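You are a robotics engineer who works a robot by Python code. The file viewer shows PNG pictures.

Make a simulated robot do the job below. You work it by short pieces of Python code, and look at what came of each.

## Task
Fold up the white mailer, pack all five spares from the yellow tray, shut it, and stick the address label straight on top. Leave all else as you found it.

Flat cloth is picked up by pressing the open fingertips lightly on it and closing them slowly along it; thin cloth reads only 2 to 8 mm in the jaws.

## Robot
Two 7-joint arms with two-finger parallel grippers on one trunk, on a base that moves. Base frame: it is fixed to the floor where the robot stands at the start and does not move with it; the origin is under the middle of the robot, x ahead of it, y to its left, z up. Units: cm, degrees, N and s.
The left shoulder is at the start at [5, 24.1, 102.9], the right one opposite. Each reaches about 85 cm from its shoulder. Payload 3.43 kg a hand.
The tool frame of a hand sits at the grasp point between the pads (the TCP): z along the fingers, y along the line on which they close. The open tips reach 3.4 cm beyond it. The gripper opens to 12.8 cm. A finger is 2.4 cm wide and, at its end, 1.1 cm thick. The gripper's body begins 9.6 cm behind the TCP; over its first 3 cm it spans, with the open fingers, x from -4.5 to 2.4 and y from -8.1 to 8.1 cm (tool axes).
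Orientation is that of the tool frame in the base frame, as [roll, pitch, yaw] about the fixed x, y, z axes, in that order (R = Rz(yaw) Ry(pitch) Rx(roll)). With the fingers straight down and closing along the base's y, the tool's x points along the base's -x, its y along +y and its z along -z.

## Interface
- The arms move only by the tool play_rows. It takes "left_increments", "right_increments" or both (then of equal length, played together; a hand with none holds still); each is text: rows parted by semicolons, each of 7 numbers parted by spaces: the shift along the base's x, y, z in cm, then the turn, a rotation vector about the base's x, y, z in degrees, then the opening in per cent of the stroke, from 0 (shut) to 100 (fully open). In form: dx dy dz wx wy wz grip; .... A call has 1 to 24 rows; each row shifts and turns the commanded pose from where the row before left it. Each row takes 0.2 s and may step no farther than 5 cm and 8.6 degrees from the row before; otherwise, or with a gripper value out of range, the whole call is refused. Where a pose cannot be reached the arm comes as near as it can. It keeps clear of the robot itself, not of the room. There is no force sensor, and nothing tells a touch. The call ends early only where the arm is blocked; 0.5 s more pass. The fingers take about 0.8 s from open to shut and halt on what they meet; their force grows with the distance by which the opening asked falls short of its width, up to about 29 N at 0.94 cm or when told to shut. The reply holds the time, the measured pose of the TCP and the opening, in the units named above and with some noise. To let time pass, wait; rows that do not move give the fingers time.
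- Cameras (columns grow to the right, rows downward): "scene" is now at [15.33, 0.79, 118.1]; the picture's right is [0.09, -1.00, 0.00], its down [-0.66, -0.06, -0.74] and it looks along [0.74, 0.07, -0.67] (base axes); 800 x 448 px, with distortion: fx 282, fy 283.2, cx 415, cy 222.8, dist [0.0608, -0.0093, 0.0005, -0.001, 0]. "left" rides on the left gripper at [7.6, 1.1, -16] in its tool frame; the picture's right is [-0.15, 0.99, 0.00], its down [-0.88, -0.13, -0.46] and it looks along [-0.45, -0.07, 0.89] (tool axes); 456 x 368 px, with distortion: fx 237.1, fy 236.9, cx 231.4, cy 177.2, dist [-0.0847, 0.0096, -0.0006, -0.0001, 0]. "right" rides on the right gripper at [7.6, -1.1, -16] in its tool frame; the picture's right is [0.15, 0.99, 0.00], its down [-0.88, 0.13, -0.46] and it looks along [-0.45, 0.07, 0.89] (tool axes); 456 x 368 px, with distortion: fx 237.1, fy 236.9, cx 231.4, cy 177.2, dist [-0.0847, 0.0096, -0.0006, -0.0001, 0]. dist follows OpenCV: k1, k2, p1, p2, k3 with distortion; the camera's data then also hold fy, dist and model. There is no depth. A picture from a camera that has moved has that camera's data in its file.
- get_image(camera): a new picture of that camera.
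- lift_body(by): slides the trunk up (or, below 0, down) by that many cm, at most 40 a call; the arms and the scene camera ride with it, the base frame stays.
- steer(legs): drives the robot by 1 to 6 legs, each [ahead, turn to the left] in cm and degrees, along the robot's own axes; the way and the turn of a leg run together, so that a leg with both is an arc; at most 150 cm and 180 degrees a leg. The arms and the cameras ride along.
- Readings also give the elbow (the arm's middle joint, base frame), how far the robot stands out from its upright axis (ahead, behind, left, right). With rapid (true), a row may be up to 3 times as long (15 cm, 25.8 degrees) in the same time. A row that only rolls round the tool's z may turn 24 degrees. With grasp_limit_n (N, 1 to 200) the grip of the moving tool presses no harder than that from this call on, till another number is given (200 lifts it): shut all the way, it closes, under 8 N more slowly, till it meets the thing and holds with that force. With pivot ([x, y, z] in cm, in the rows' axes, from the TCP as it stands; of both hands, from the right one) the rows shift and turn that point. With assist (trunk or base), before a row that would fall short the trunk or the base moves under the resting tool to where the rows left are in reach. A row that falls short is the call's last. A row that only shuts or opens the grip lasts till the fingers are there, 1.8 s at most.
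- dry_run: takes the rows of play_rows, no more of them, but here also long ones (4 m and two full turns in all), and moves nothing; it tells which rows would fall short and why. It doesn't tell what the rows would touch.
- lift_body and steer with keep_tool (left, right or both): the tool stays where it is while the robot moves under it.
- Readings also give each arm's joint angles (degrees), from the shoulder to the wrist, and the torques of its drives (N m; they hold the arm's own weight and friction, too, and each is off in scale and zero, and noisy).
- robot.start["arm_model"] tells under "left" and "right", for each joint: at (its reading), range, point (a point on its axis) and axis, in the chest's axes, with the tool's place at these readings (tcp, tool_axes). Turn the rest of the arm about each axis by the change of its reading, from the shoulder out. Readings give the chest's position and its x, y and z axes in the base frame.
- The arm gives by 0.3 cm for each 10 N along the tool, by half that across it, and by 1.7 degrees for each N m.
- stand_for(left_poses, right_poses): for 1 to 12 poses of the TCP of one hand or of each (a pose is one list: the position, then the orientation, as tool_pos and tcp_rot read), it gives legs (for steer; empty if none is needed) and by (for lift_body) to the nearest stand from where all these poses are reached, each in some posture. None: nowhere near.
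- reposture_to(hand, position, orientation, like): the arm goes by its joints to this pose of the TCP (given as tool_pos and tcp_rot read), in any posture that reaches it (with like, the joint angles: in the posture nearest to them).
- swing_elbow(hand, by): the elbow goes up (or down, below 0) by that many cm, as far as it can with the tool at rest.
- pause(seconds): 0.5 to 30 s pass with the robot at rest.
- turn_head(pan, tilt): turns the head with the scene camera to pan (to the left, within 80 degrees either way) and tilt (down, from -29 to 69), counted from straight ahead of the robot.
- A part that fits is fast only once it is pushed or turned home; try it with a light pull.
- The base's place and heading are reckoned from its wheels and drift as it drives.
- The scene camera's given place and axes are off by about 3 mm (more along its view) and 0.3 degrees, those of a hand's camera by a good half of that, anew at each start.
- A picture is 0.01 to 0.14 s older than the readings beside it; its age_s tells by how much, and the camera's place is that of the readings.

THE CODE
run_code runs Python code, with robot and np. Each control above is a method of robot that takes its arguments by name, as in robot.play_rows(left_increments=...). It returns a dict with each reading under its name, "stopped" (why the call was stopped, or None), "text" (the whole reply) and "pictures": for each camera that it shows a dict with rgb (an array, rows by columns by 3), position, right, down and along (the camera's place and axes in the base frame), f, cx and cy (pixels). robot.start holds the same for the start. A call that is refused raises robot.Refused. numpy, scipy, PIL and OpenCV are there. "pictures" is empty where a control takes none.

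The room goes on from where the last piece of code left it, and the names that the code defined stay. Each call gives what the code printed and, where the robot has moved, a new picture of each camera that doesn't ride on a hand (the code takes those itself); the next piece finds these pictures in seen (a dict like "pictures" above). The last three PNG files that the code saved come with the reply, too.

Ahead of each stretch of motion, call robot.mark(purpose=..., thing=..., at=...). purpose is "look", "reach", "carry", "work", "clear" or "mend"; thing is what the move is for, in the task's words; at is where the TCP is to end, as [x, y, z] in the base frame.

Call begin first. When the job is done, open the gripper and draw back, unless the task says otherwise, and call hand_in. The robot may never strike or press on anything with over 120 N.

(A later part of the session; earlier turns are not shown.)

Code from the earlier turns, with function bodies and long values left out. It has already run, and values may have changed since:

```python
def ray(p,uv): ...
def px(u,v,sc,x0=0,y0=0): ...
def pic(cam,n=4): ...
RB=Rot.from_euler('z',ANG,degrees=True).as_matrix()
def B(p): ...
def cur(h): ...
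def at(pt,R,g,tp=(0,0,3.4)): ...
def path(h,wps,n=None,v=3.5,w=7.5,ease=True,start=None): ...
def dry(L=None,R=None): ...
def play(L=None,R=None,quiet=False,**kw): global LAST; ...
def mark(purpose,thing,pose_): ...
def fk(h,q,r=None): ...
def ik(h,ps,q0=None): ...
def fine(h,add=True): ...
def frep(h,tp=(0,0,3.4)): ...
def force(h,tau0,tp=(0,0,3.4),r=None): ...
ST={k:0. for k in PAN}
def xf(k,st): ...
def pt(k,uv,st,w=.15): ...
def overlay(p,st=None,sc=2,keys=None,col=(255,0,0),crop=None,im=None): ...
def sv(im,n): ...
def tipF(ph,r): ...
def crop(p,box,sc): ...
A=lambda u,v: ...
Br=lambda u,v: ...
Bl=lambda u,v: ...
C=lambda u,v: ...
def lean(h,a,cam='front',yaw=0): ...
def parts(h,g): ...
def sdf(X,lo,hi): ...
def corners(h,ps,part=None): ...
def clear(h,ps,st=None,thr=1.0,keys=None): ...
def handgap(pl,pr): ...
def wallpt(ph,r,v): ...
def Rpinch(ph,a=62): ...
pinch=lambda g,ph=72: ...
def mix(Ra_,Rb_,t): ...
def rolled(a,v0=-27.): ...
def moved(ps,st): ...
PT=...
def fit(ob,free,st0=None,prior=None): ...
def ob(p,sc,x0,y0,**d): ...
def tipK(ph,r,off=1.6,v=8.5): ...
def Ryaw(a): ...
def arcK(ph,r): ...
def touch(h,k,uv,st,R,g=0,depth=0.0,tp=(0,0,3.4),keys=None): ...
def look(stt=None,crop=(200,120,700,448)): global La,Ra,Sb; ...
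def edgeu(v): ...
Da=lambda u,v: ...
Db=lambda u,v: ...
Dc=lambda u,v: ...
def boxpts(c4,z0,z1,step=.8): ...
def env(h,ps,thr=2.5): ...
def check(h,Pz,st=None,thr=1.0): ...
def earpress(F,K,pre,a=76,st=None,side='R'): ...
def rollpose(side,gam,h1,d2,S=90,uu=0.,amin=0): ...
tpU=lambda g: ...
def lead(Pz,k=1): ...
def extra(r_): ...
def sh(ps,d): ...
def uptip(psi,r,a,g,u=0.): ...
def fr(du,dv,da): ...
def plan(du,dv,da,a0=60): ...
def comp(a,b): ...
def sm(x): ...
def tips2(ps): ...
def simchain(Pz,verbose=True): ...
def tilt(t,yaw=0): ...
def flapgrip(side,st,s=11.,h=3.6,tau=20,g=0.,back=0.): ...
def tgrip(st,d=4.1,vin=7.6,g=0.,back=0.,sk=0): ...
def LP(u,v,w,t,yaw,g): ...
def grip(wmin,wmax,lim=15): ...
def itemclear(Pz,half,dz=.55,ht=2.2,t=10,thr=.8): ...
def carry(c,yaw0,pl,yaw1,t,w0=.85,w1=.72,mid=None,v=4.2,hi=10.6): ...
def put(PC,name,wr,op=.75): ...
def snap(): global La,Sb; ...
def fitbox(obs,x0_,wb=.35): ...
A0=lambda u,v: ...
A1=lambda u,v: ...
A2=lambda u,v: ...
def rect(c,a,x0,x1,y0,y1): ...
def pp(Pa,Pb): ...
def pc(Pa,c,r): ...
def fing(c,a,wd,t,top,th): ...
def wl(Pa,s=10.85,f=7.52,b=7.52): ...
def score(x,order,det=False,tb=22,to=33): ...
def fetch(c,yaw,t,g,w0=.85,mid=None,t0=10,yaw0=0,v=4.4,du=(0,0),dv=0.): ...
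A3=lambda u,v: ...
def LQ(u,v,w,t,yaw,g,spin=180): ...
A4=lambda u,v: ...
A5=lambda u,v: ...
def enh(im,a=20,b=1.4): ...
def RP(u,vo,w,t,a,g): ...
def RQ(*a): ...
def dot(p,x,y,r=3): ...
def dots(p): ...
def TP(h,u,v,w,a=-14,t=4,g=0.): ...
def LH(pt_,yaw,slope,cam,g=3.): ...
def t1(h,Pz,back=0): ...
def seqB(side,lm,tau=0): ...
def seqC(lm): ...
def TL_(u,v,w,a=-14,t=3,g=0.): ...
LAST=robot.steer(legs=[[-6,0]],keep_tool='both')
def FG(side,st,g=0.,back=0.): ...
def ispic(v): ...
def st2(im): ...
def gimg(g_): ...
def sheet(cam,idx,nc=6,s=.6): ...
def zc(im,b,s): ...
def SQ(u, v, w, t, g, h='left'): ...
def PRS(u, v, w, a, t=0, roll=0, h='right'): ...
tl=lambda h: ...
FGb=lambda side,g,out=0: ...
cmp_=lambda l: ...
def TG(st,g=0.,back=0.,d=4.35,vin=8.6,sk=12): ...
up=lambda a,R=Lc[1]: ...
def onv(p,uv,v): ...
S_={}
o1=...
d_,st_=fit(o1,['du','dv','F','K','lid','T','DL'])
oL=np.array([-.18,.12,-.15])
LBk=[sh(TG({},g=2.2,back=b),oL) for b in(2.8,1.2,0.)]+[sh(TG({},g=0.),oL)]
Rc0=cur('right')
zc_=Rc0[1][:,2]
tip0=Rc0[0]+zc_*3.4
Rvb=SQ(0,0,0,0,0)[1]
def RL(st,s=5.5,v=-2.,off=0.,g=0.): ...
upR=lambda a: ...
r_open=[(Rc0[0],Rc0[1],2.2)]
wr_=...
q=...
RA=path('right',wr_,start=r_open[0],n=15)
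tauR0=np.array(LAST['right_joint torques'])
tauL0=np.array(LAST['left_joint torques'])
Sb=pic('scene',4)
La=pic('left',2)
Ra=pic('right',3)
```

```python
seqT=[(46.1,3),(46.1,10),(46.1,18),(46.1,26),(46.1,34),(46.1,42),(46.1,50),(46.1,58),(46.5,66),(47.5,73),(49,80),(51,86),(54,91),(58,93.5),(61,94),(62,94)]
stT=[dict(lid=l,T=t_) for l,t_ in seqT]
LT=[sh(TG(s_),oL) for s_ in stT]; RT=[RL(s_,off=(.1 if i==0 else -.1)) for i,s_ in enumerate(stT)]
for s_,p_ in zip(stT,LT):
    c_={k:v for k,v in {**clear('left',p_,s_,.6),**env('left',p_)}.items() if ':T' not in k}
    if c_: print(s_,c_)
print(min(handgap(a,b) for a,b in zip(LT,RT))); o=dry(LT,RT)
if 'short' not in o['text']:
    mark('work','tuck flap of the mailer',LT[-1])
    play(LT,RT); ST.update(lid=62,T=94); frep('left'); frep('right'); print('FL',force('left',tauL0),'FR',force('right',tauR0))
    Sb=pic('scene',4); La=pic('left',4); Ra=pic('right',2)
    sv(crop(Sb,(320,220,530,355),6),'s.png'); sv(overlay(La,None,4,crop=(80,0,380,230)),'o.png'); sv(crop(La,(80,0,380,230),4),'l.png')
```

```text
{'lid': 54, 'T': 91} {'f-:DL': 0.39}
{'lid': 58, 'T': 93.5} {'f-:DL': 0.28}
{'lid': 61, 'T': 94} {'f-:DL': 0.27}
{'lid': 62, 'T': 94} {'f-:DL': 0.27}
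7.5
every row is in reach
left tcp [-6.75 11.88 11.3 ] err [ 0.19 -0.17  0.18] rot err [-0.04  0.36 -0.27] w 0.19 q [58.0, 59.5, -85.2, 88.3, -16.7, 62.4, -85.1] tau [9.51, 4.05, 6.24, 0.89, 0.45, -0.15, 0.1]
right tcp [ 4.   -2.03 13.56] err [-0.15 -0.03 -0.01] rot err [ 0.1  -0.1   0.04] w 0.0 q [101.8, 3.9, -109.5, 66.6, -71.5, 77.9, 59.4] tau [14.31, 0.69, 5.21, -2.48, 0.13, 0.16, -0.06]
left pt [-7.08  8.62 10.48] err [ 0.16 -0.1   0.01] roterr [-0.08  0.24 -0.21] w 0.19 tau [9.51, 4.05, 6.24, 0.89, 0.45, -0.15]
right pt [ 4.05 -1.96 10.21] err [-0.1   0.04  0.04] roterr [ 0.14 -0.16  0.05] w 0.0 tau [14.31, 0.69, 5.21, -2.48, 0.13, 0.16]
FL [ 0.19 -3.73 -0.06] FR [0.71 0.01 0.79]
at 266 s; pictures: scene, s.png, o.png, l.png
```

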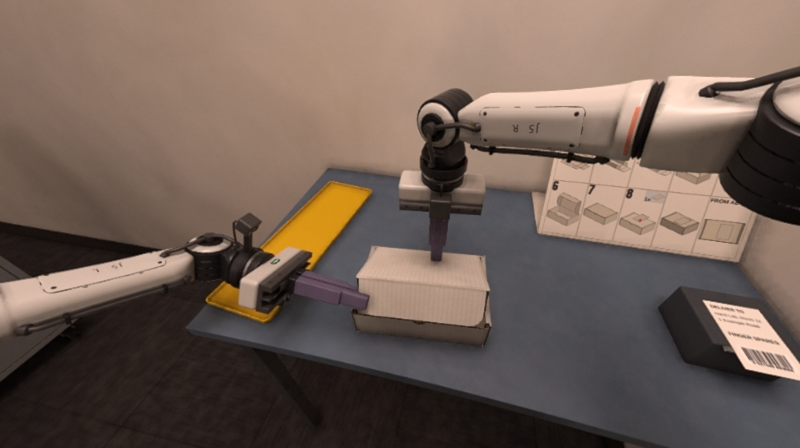

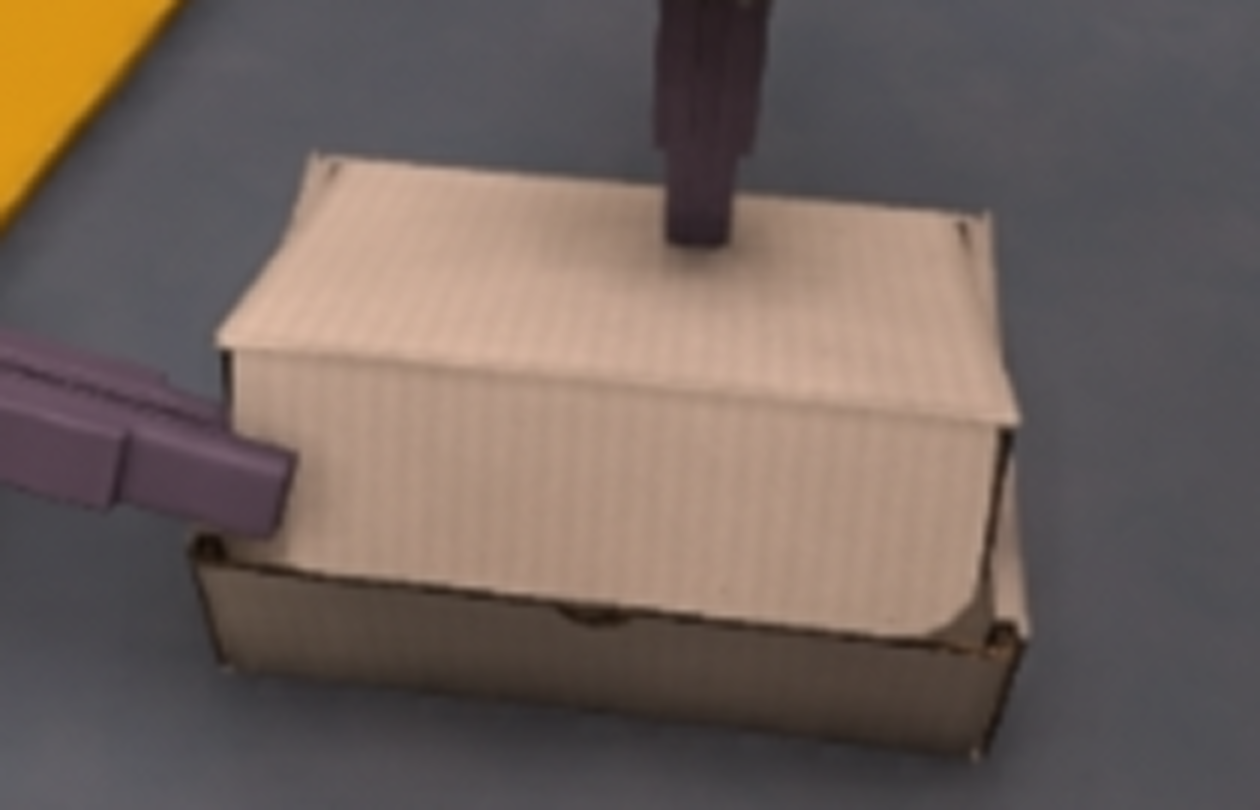

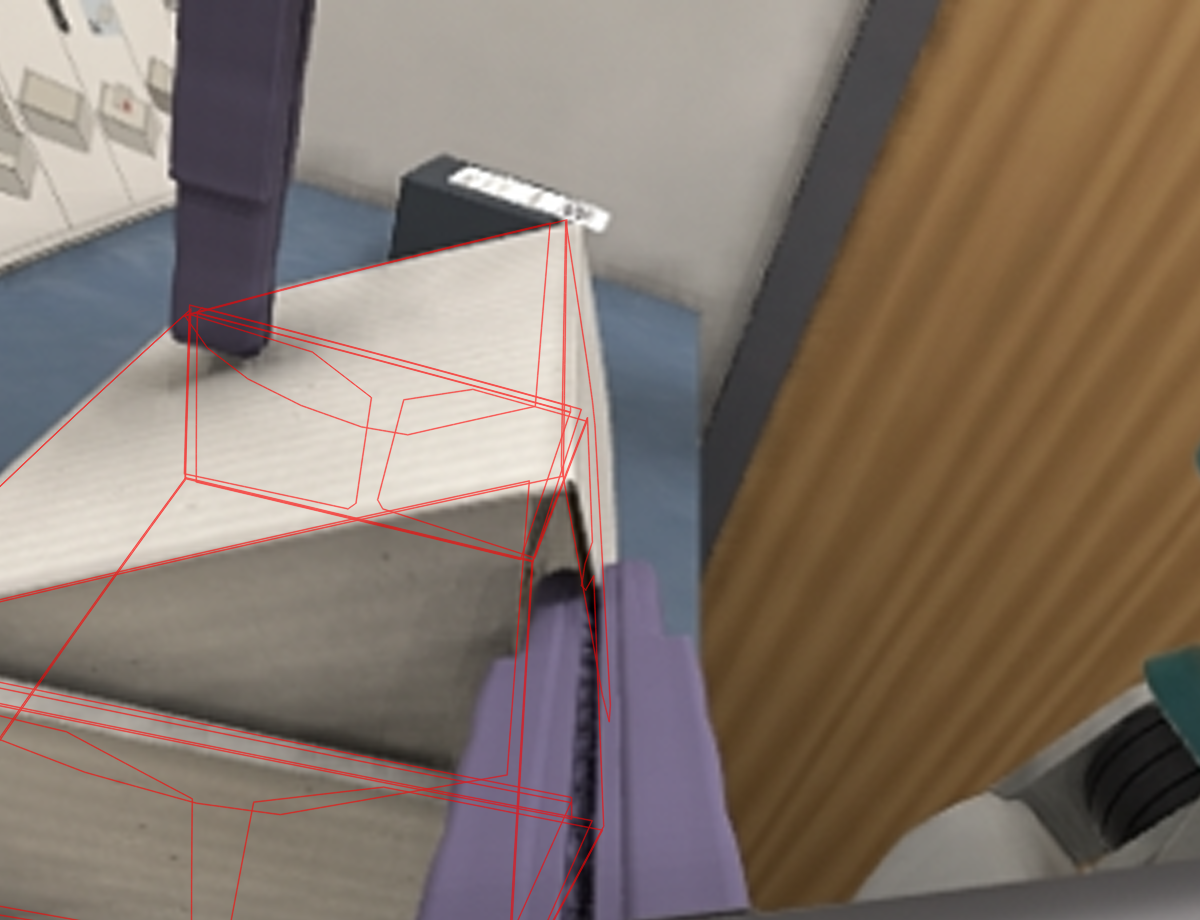

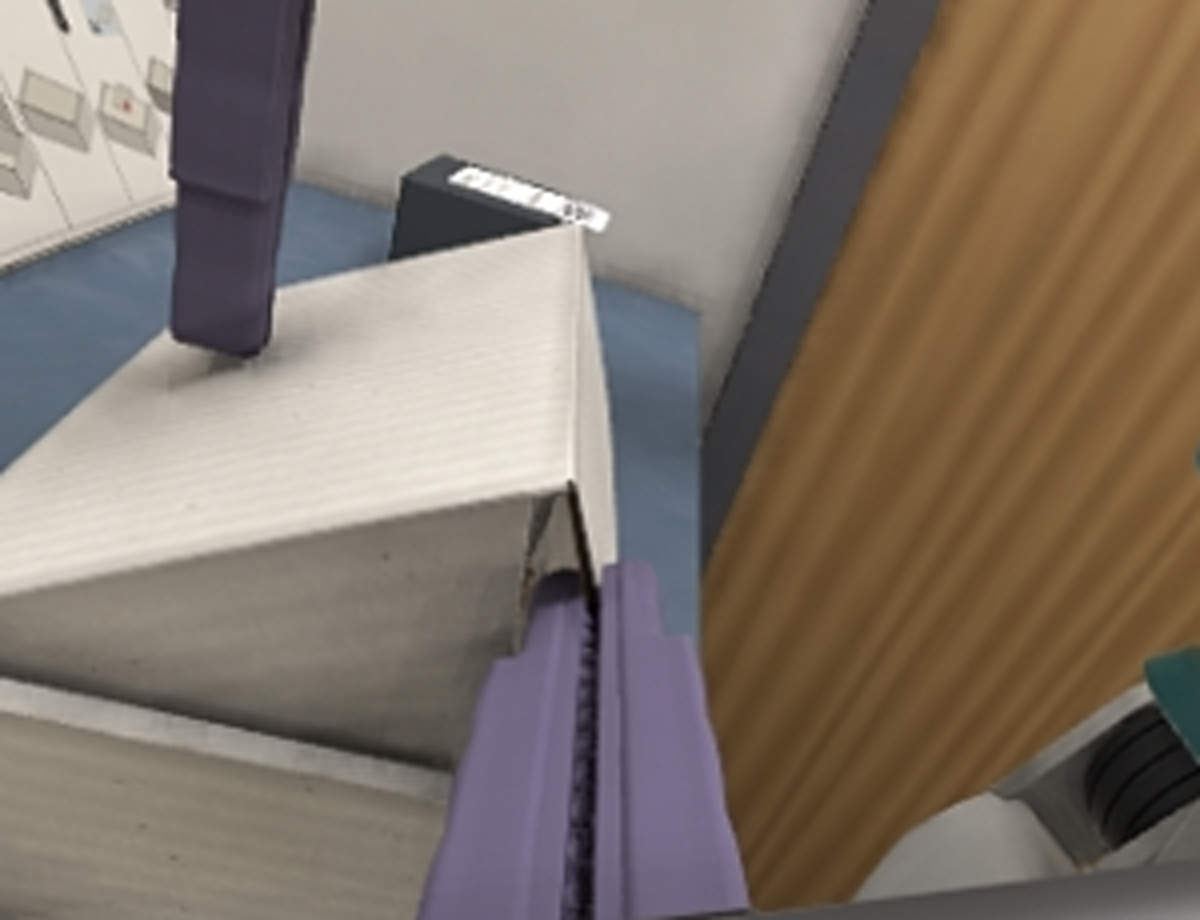

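```python
seqT=[(62,96,.0),(62.3,98.5,.1),(62.8,100,.25),(63,100.3,.35)]
stT=[dict(lid=l,T=t_) for l,t_,_ in seqT]
LT=[sh(TG(s_),oL+[b[2],0,0]) for s_,b in zip(stT,seqT)]; RT=[sh(RL(s_,off=-.55),[b[2],0,0]) for s_,b in zip(stT,seqT)]
mark('work','tuck flap of the mailer',LT[-1])
play(LT,RT); ST.update(lid=63,T=100.3); frep('left'); frep('right'); print('FL',force('left',tauL0),'FR',force('right',tauR0))
Sb0=Sb; Sb=pic('scene',8); La=pic('left',4); Ra=pic('right',2)
sv(np.vstack([crop(Sb0,(345,295,500,350),9),crop(Sb,(345,295,500,350),9)]),'s.png'); sv(crop(La,(150,30,300,230),6),'l.png')
```

```text
left tcp [-6.12 12.14 10.8 ] err [0.16 0.1  0.08] rot err [ 0.01  0.56 -0.35] w 0.19 q [56.6, 59.0, -83.5, 87.6, -17.9, 61.6, -91.3] tau [11.26, 3.04, 8.17, 1.54, 1.21, -0.44, -0.05]
right tcp [ 4.54 -2.07 13.4 ] err [ 0.09 -0.07  0.36] rot err [ 0.   -0.1   0.04] w 0.0 q [101.3, 3.5, -109.5, 65.3, -71.5, 78.1, 58.5] tau [11.97, -0.45, 3.84, -1.77, -0.03, -0.39, -0.01]
left pt [-6.53  8.79 10.04] err [-0.03  0.07 -0.01] roterr [ 0.02  0.59 -0.36] w 0.19 tau [11.26, 3.04, 8.17, 1.54, 1.21, -0.44]
right pt [ 4.38 -2.02  9.98] err [-0.07 -0.02  0.35] roterr [ 0.04 -0.1   0.1 ] w 0.0 tau [11.97, -0.45, 3.84, -1.77, -0.03, -0.39]
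FL [-1.88 -1.47 -3.05] FR [-0.45 -1.73  6.94]
at 268 s; pictures: scene, s.png, l.png
```

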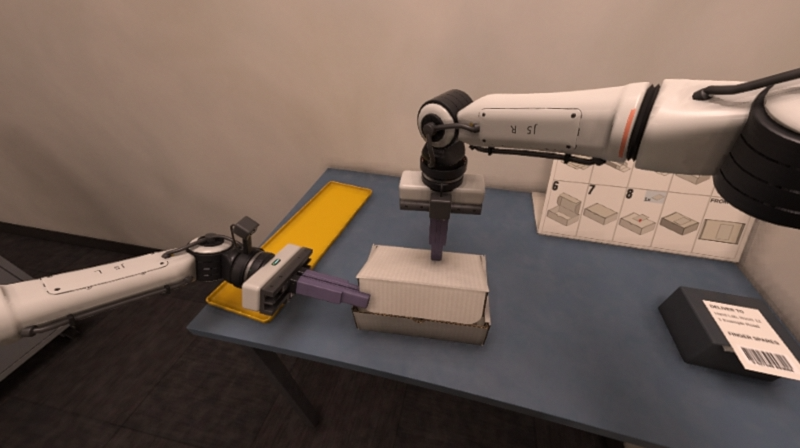

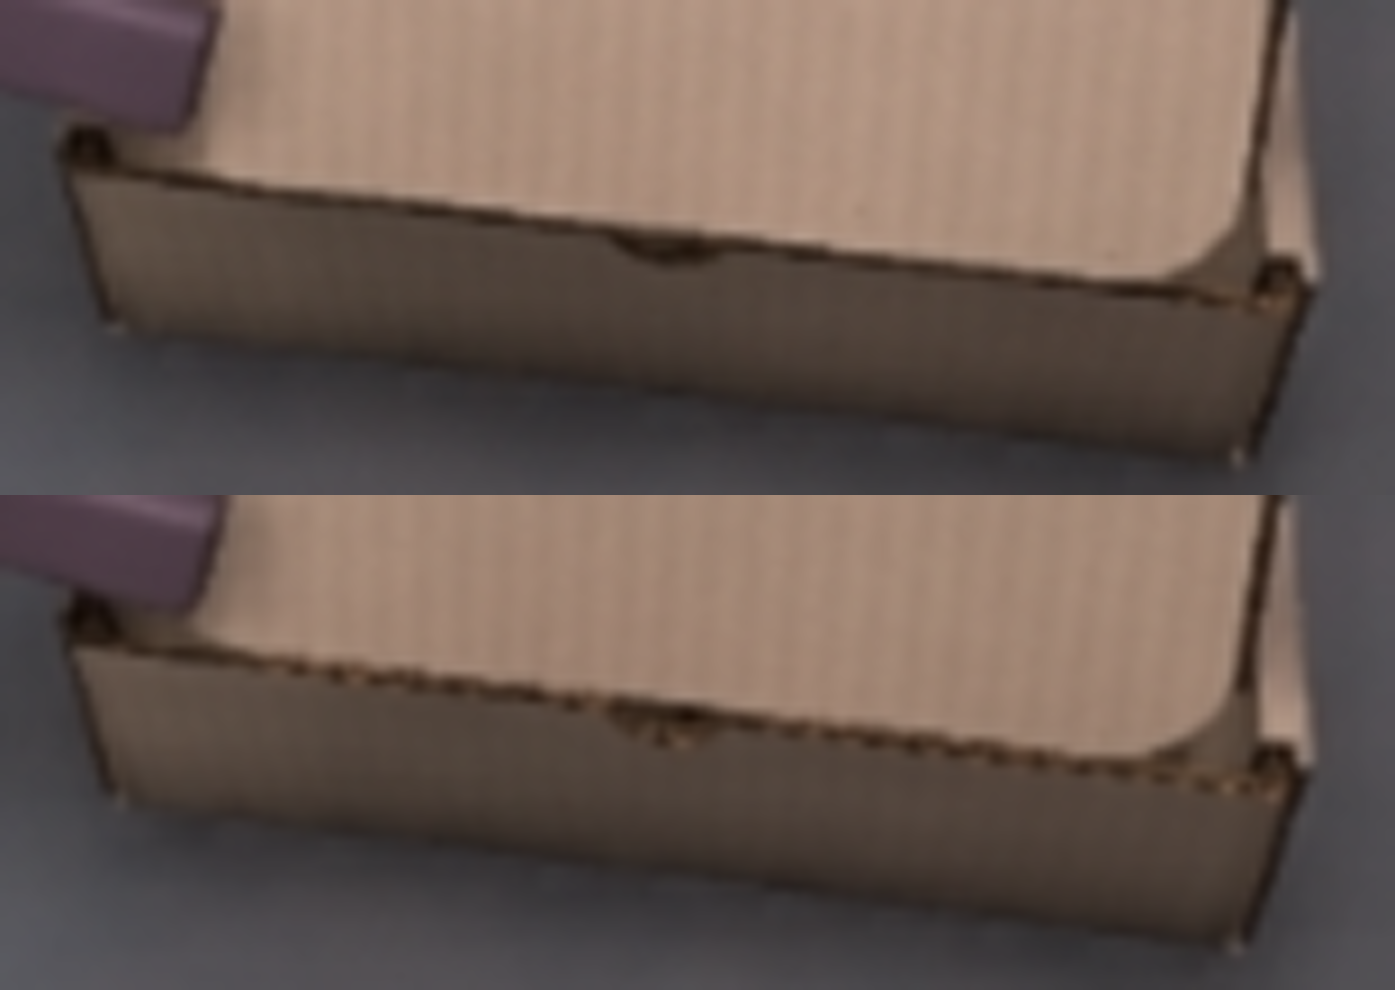

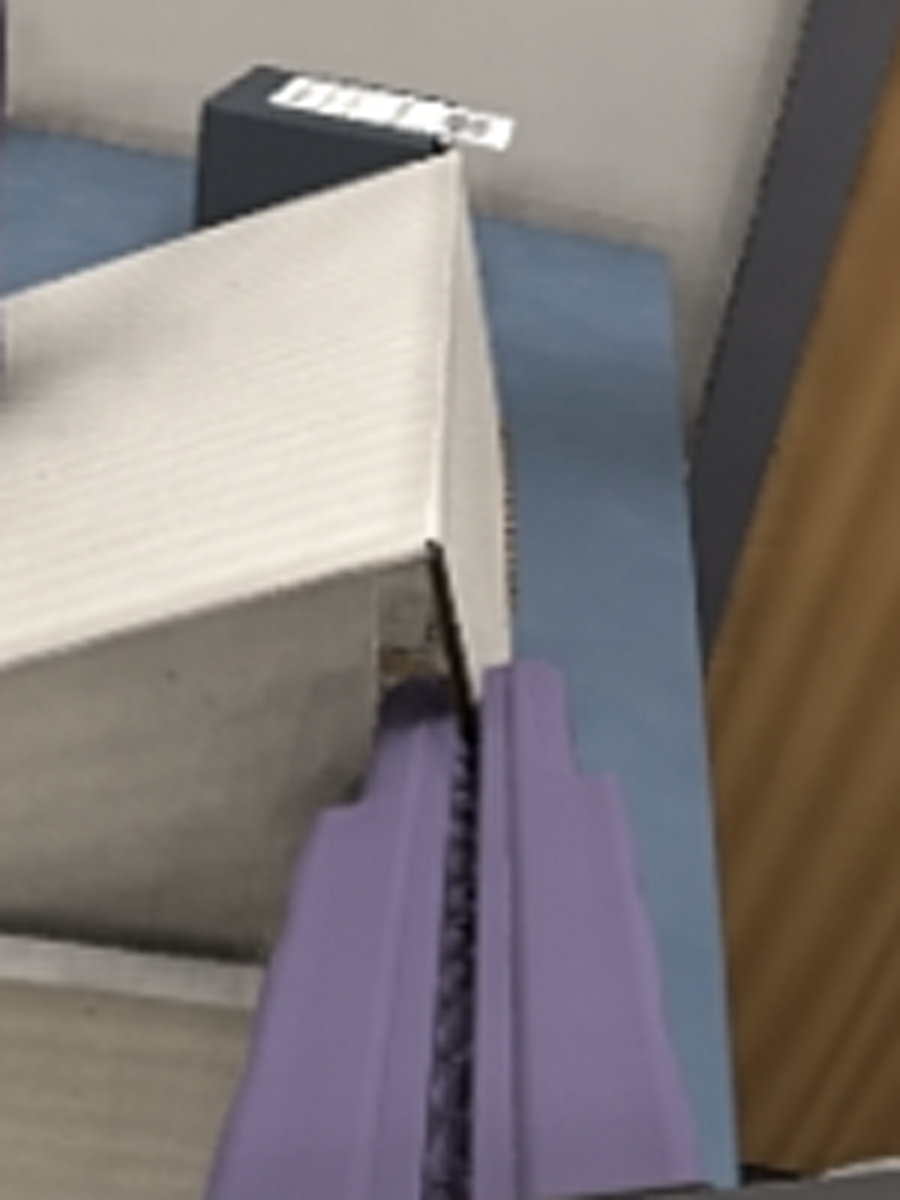

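```python
seqT=[(62.6,102,.35),(62.6,103.3,.35),(63.4,103.3,.35),(64.6,103.3,.35)]
stT=[dict(lid=l,T=t_) for l,t_,_ in seqT]
LT=[sh(TG(s_),oL+[b[2],0,0]) for s_,b in zip(stT,seqT)]; RT=[sh(RL(s_,off=-.7),[b[2],0,0]) for s_,b in zip(stT,seqT)]
play(LT,RT); ST.update(lid=64.6,T=103); frep('left'); frep('right'); print('FL',force('left',tauL0),'FR',force('right',tauR0))
Sb0=Sb; Sb=pic('scene',8); La=pic('left',4)
sv(np.vstack([crop(Sb0,(345,295,500,350),9),crop(Sb,(345,295,500,350),9)]),'s.png'); sv(crop(La,(150,30,300,230),6),'l.png')
```

```text
left tcp [-5.98 12.05 10.2 ] err [ 0.21  0.01 -0.08] rot err [-0.01  0.86 -0.51] w 0.22 q [55.2, 59.1, -82.4, 87.7, -18.4, 60.7, -95.8] tau [13.03, 2.42, 8.45, 2.52, 1.43, 0.29, -0.16]
right tcp [ 4.5  -2.09 13.23] err [ 0.12 -0.09  0.48] rot err [ 0.1  -0.1   0.04] w 0.0 q [101.2, 3.5, -109.6, 65.4, -71.7, 77.8, 58.6] tau [10.95, -0.08, 3.26, -1.07, 0.12, -0.17, 0.05]
left pt [-6.44  8.82  9.53] err [-0.09  0.1  -0.06] roterr [-0.02  0.78 -0.46] w 0.22 tau [13.03, 2.42, 8.45, 2.52, 1.43, 0.29]
right pt [ 4.52 -2.08  9.77] err [ 0.14 -0.08  0.42] roterr [ 0.11 -0.2   0.04] w 0.0 tau [10.95, -0.08, 3.26, -1.07, 0.12, -0.17]
FL [-0.39 -1.44 -6.  ] FR [ 0.5 -1.   8.5]
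at 269 s; pictures: scene, s.png, l.png
```

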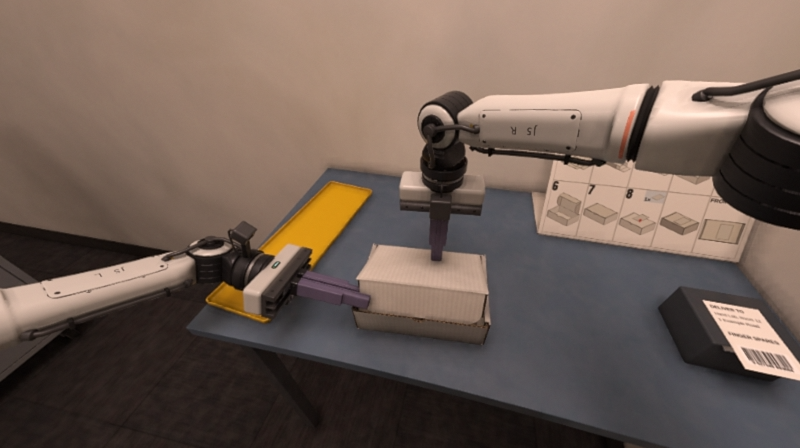

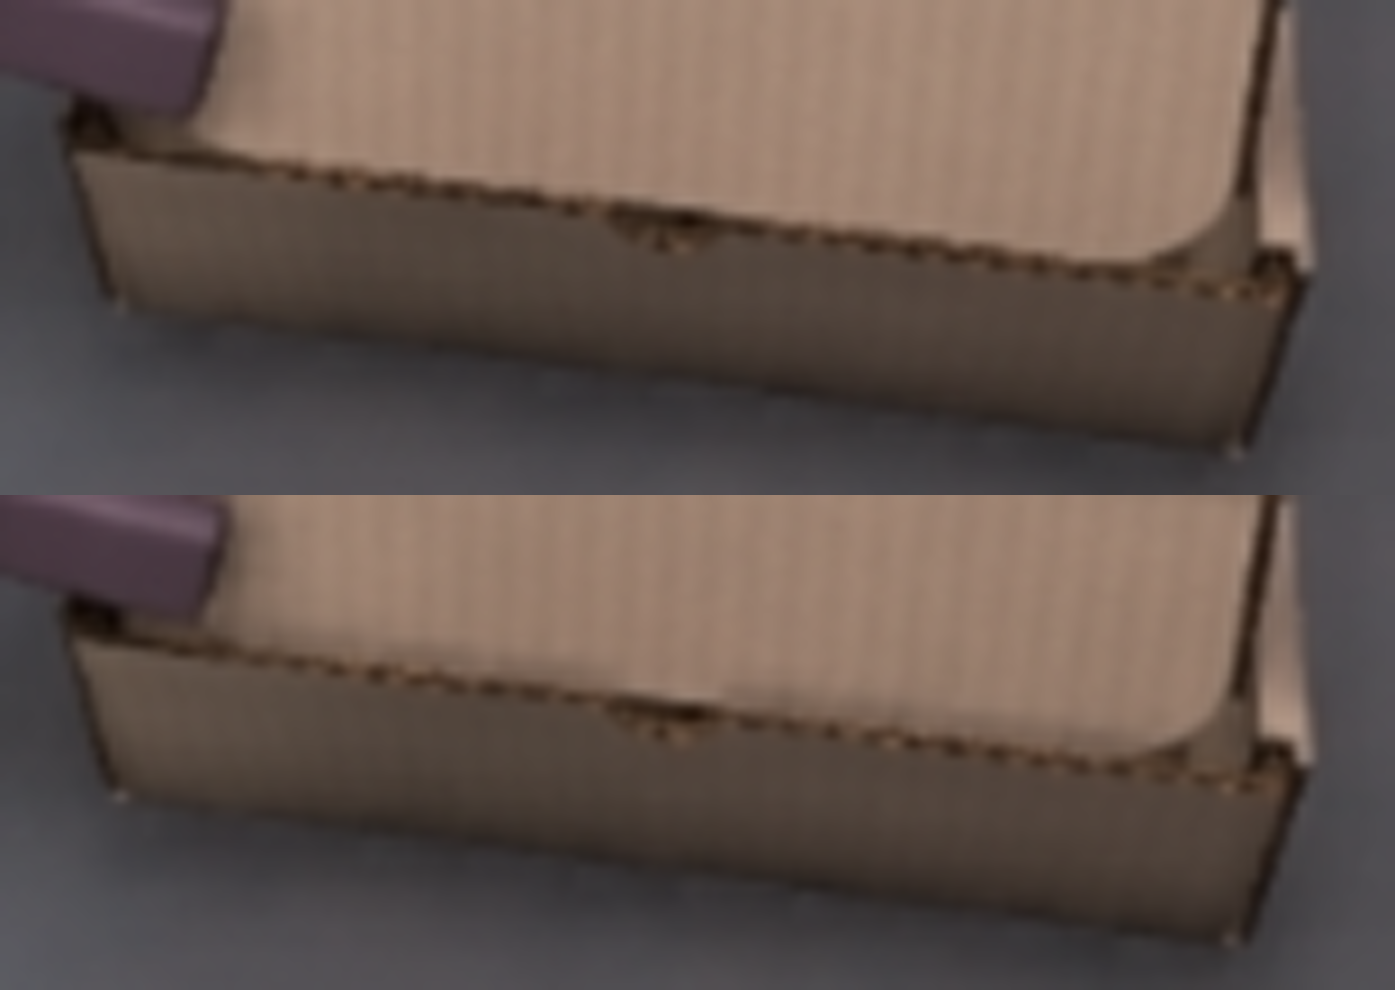

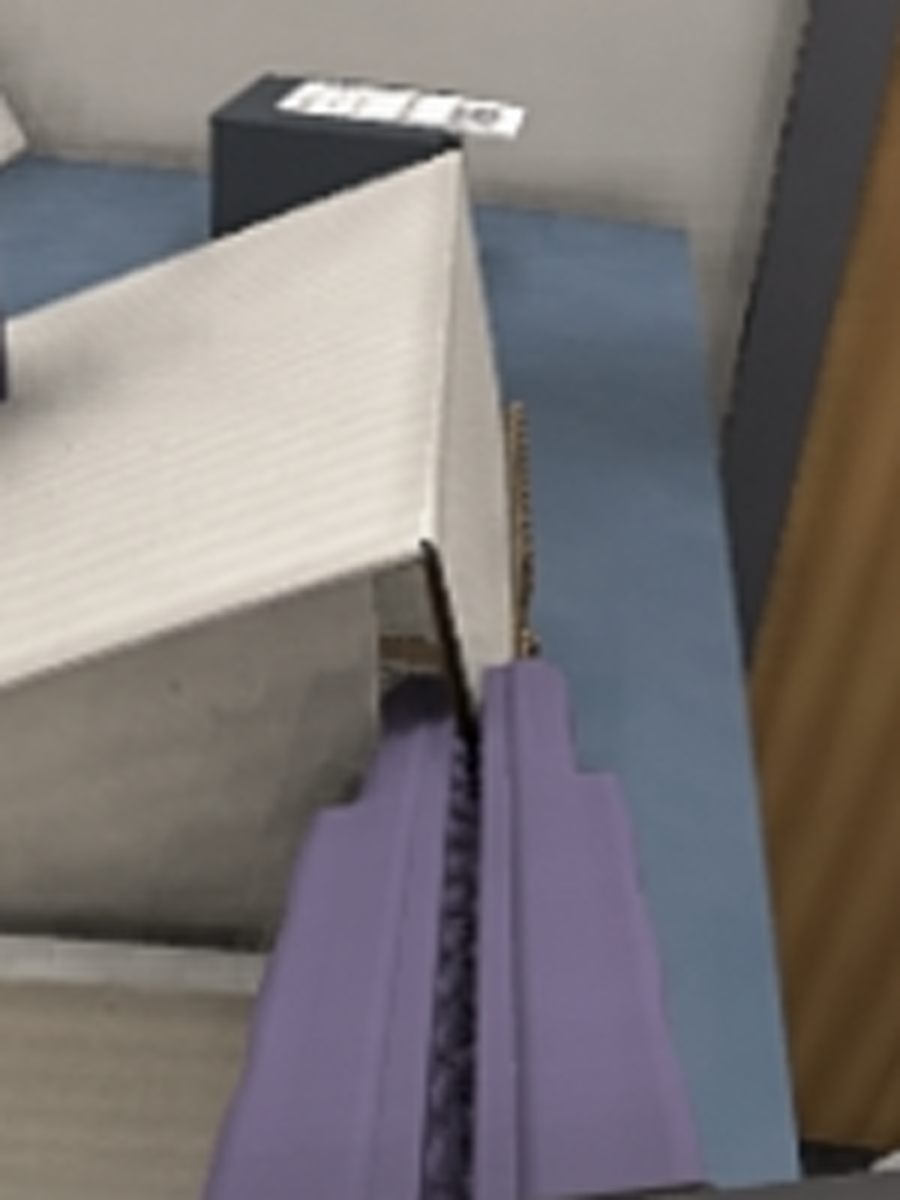

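```python
stx=dict(t0=np.array([.35,0,0]))
for l in(66,67,68,68.5):
    s_=dict(lid=l,T=101); p_=sh(TG(s_),[.35,0,0]); print(l,(p_[0]+p_[1][:,2]*3.4).round(2),clear('left',p_,{**s_,**stx},.7,keys=['F','SL','PL','IL','eFL']),pt('T',(36.7,0),{**ST,**s_,**stx}))
```

```text
66 [-6.39  8.6   9.43] {} [-6.96  0.    6.94]
67 [-6.42  8.6   9.17] {'f-:PL': 0.53, 'f-:IL': 0.65} [-6.95  0.    6.68]
68 [-6.45  8.6   8.92] {'f+:F': 0.58, 'f-:SL': 0.49, 'f+:PL': 0.52, 'f-:PL': 0.29, 'f+:IL': 0.65, 'f-:IL': 0.42} [-6.93  0.    6.42]
68.5 [-6.46  8.6   8.79] {'f+:F': 0.44, 'f+:SL': 0.6, 'f-:SL': 0.38, 'f+:PL': 0.4, 'f-:PL': 0.18, 'f+:IL': 0.52, 'f-:IL': 0.31, 'f-:eFL': 0.7} [-6.92  0.    6.29]
at 269 s; pictures: none, as the robot has not moved
```

```python
seqT=[(66,102.5),(67.3,101.8),(68,101)]
stT=[dict(lid=l,T=t_) for l,t_ in seqT]
oB=np.array([.35,0,0])
LT=[sh(TG(s_),oL+oB) for s_ in stT]; RT=[sh(RL(s_,off=o_),oB) for s_,o_ in zip(stT,(-.55,-.4,-.3))]
mark('work','tuck flap of the mailer',LT[-1])
play(LT,RT,quiet=True); ST.update(lid=68,T=101)
nT=-xf('T',ST)[0][:,2]     # outward normal of the tuck flap
e=sh(LT[-1],nT*.25)
LO=[(e[0],e[1],.65),(e[0],e[1],.65)]+[(e[0]-e[1][:,2]*b,e[1],.65) for b in(.8,2.2,3.8,4.8)]
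mark('clear','tuck flap of the mailer',LO[-1])
play(L=LO); frep('left'); frep('right'); print('FR',force('right',tauR0))
Sb=pic('scene',6); La=pic('left',4)
sv(crop(Sb,(320,220,530,355),6),'s.png'); sv(crop(La,(60,30,330,230),5),'l.png')
```

```text
left tcp [-6.62 16.66 10.49] err [-0.1  -0.08 -0.  ] rot err [ 0.1  -0.1   0.06] w 0.59 q [53.5, 63.6, -80.1, 85.6, -17.8, 66.5, -99.3] tau [9.61, 4.84, 6.91, 1.73, 1.09, 0.37, 0.19]
right tcp [ 4.09 -1.98 12.73] err [-0.15  0.02 -0.13] rot err [ 0.1  -0.1   0.04] w 0.0 q [101.0, 3.6, -109.8, 66.1, -71.9, 77.3, 59.2] tau [15.46, 0.39, 5.46, -2.51, -0.04, -0.01, 0.03]
left pt [-6.74 13.19  9.83] err [-0.07 -0.22  0.04] roterr [ 0.12 -0.02 -0.12] w 0.59 tau [9.61, 4.84, 6.91, 1.73, 1.09, 0.37]
right pt [ 4.24 -2.    9.41] err [ 0.    0.   -0.05] roterr [ 0.01 -0.07  0.01] w 0.0 tau [15.46, 0.39, 5.46, -2.51, -0.04, -0.01]
FR [ 0.16 -0.41 -0.79]
at 271 s; pictures: scene, s.png, l.png
```

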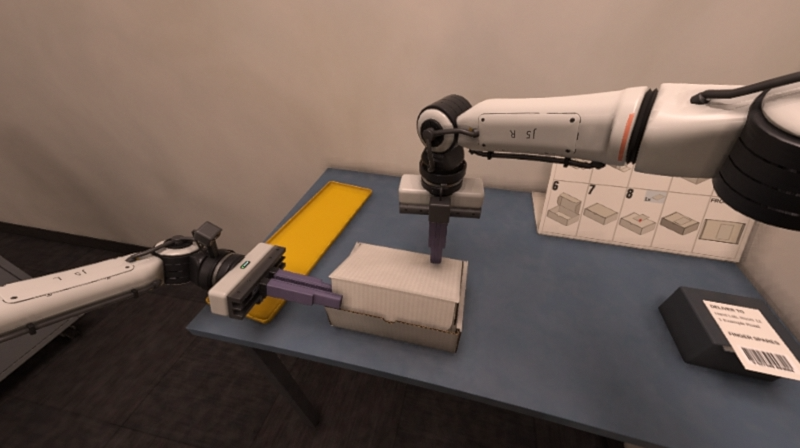

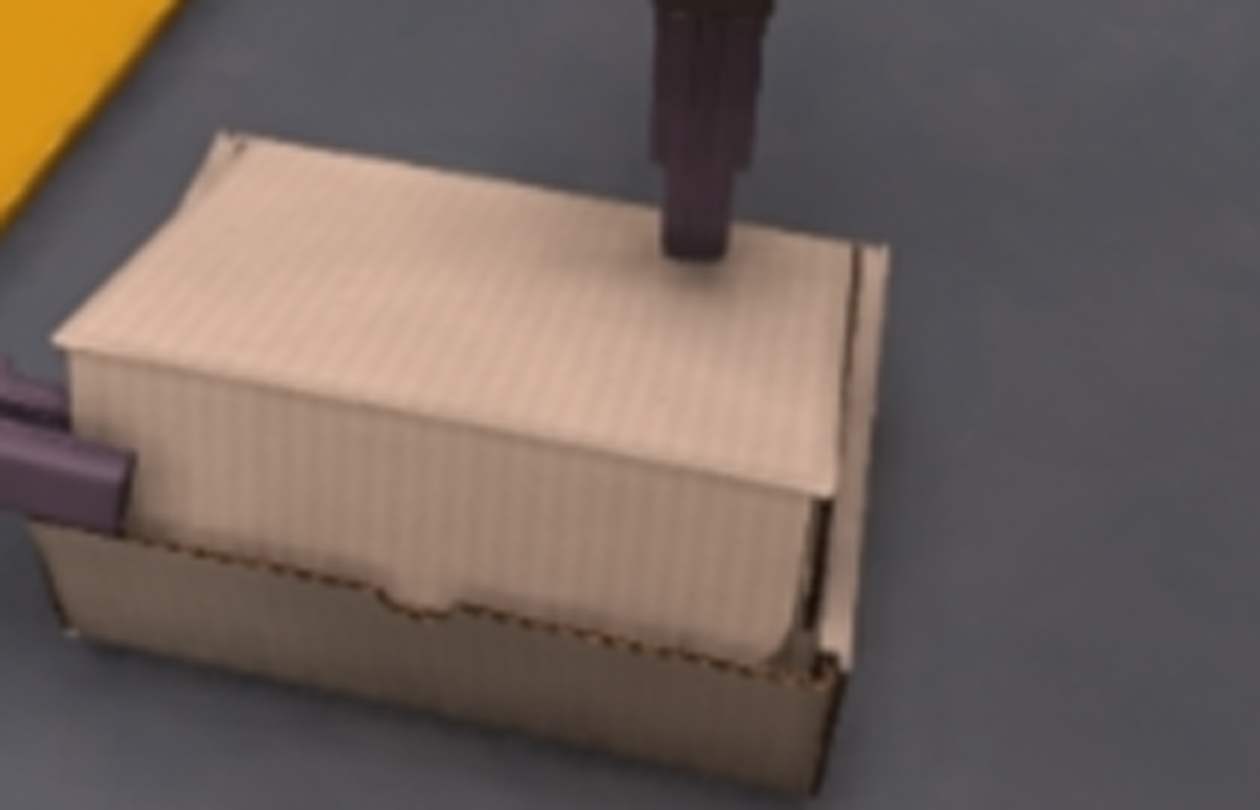

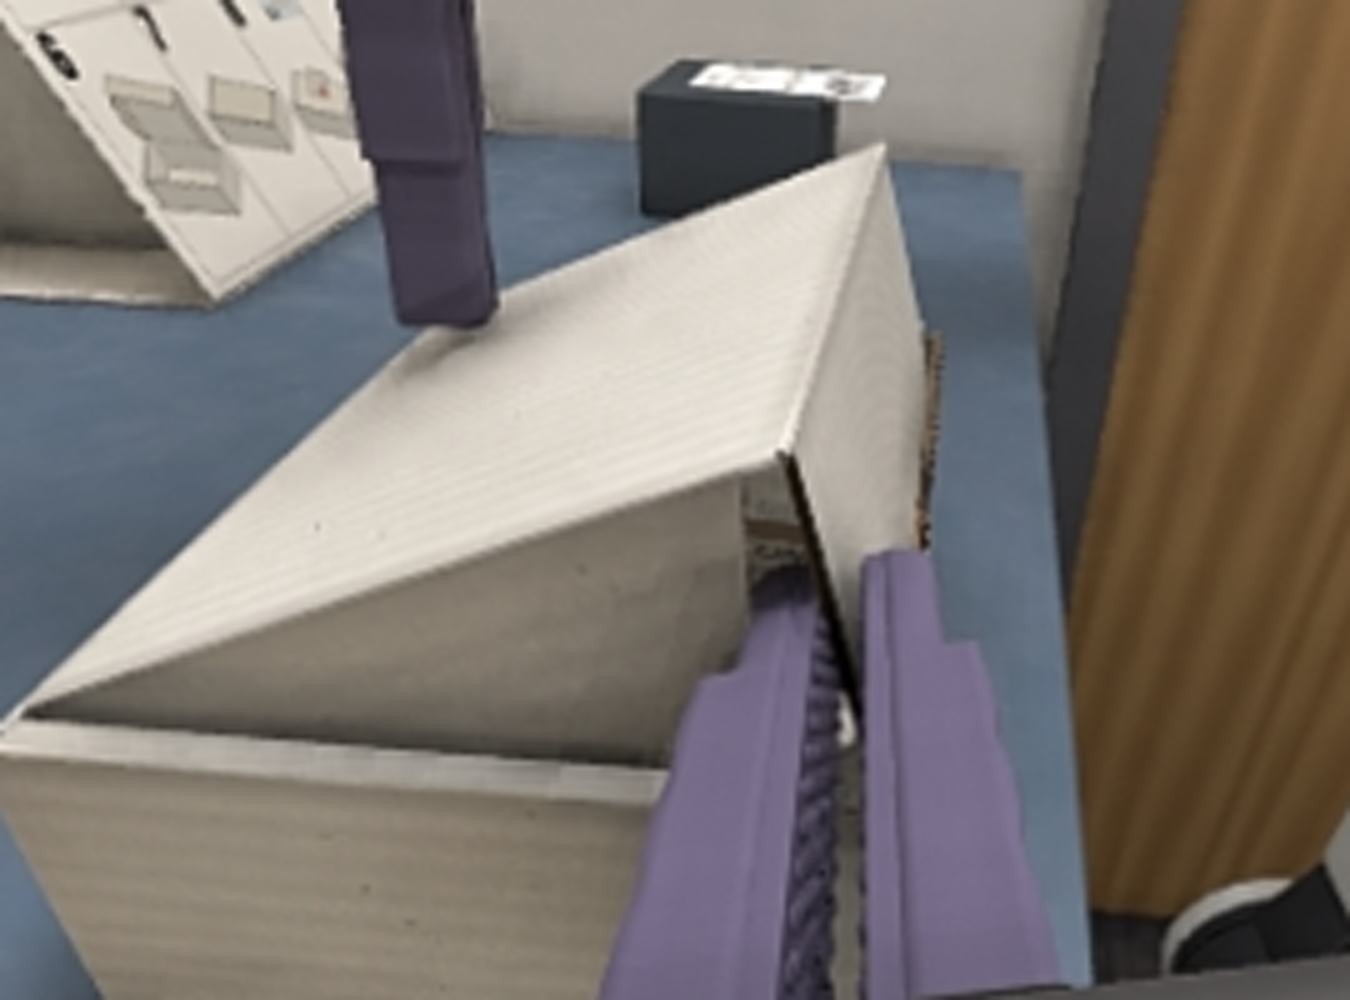

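```python
Ra=pic('right',4)
sv(crop(La,(190,100,270,200),12),'l.png'); sv(crop(Ra,(40,40,360,230),4),'r.png')
o1=ob(Sb,6,320,220,notch=(418,613),cFR=(818,795),fR=(840,684),shL=(55,341),shR=(832,494),nL=(247,139),nR=(851,247))+ob(La,5,60,30,shL=(782,455),shR=(883,146),fR=(935,335),nL=(22,712))
d_,st_=fit(o1,['du','dv','da','F','K','lid'],dict(T=100))
sv(overlay(La,st_,5,crop=(60,30,330,230)),'o.png')
```

```text
{'du': -0.52, 'dv': 4.21, 'da': -6.42, 'F': 85.92, 'K': 93.15, 'lid': 61.49} res cm [0.31 0.16 0.2  0.09 0.24 0.69 0.19 0.45 0.21 0.83 0.7 ]
at 271 s; pictures: l.png, r.png, o.png
```

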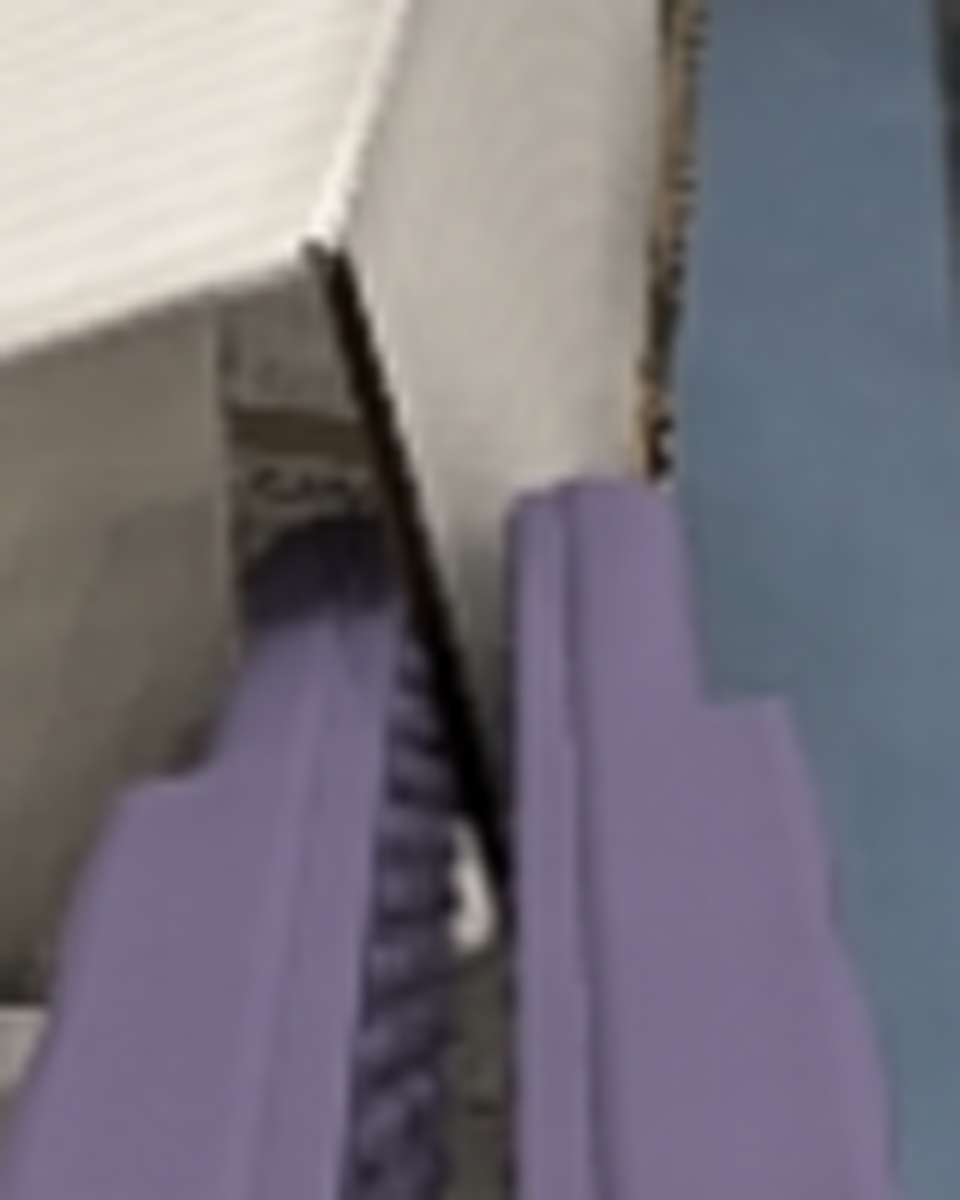

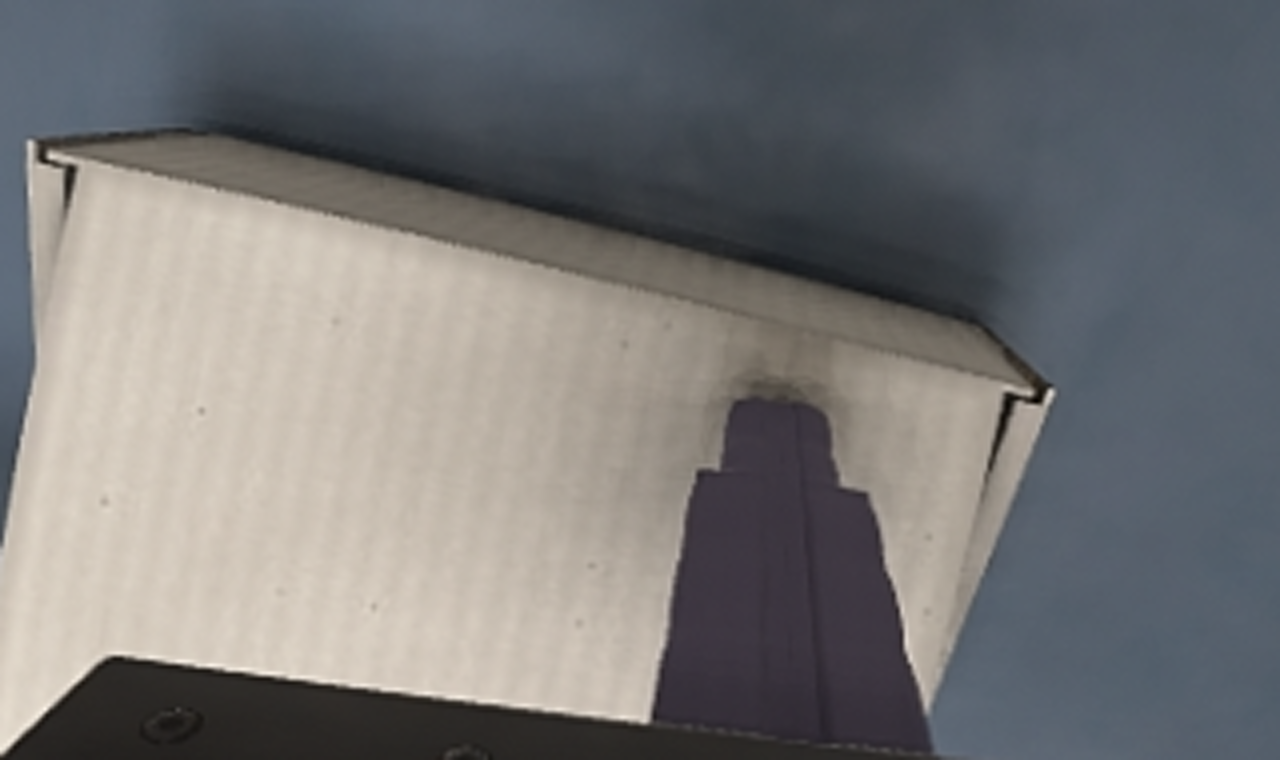

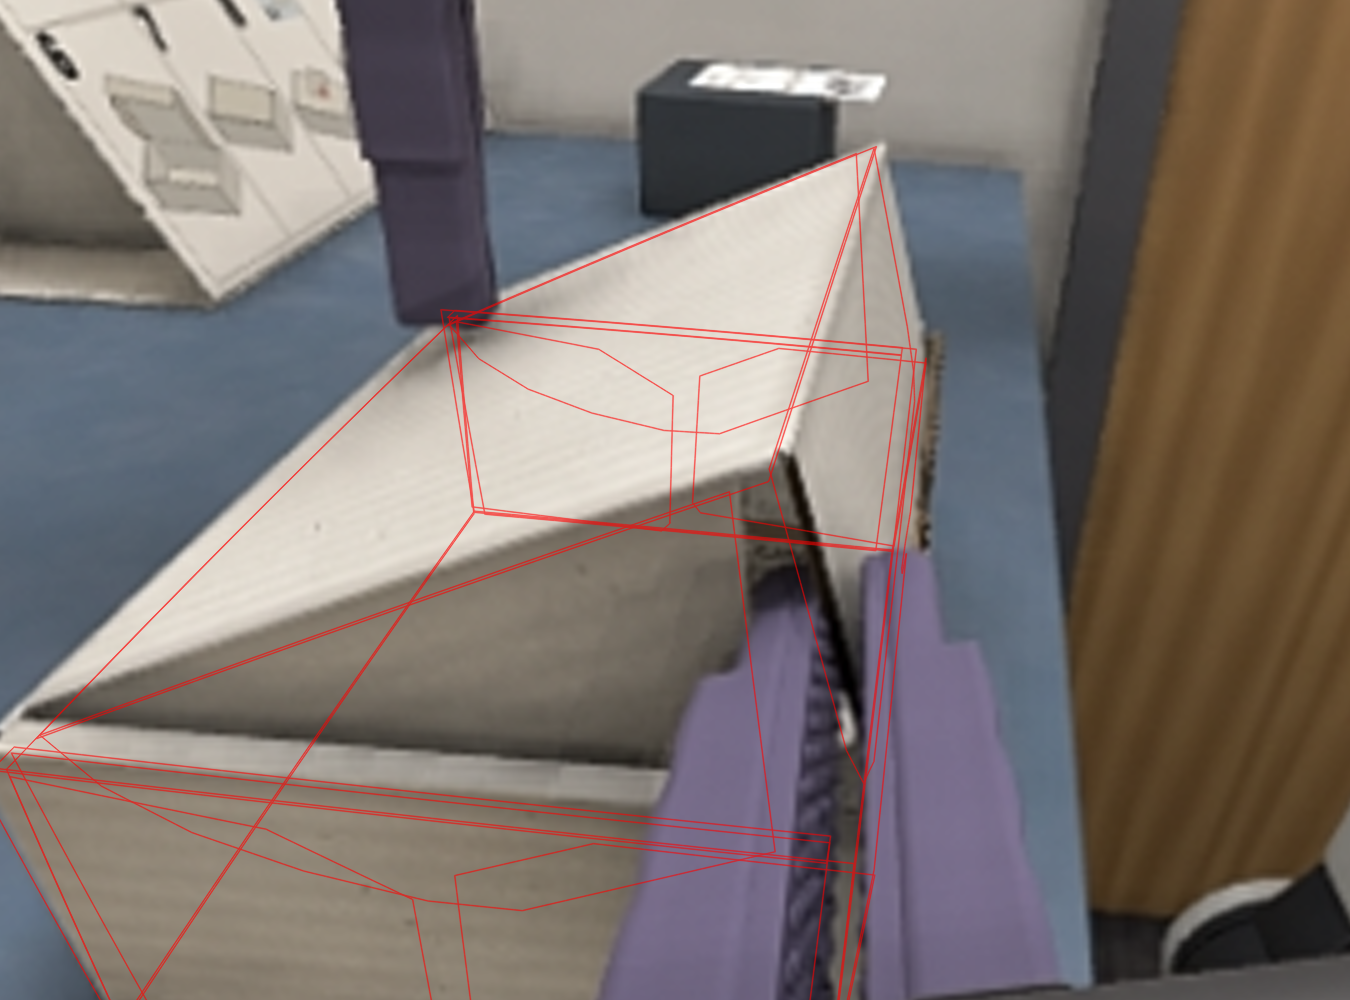

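```python
PT['sLr']=('SL',(7.8,19.3)); PT['sRr']=('SR',(7.8,-19.3)); PT['sRf']=('SR',(-7.8,-19.3))
o1=ob(Sb,6,320,220,notch=(418,613),cFR=(818,795),cFL=(70,635),fR=(840,684),shL=(55,341),shR=(832,494),nL=(247,139),nR=(851,247),sLr=(222,132),sRr=(886,246),sRf=(850,668))+ob(La,5,60,30,shL=(782,455),shR=(883,146),fR=(935,335),nL=(22,712))+ob(Ra,4,40,40,nL=(80,165),nR=(1003,392),sLr=(31,141),sRr=(1052,389),cBL=(200,130),cBR=(978,322))
d_,st_=fit(o1,['du','dv','da','dw','roll','pitch','F','K','lid'],dict(T=100))
for k in('cFL','cFR','cBL','cBR','shL','shR','nL','nR'): print(k,pt(*PT[k],st_,0.).round(2))
sv(overlay(La,st_,5,crop=(60,30,330,230)),'o.png')
print(clear('left',(*fine('left'),.59),st_,.6)); print(clear('right',(*fine('right'),0.),st_,1.5))
```

```text
{'du': -0.71, 'dv': 4.34, 'da': -6.2, 'dw': 0.58, 'roll': 1.08, 'pitch': 1.64, 'F': 83.43, 'K': 92.15, 'lid': 65.56} res cm [0.18 0.24 0.4  0.1  0.17 0.17 0.36 0.11 0.62 0.46 0.35 0.16 0.31 0.17
 0.06 0.68 0.44 0.49 0.39 0.3  0.29]
cFL [-7.21 16.71  1.02]
cFR [-9.72 -6.35  0.59]
cBL [ 8.34 15.03  0.58]
cBR [ 5.84 -8.03  0.14]
shL [-5.45 15.31 14.14]
shR [-7.75 -5.86 13.74]
nL [ 7.97 13.97  8.16]
nR [ 5.67 -7.2   7.76]
{'f+:F': 0.53, 'f+:T': 0.15, 'f-:T': 0.04, 'f-:SL': 0.42, 'f-:PL': 0.25, 'f-:IL': 0.37, 'f-:DL': -0.21}
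{'f+:lid': 0.16, 'f-:lid': 0.12}
at 271 s; pictures: o.png
```

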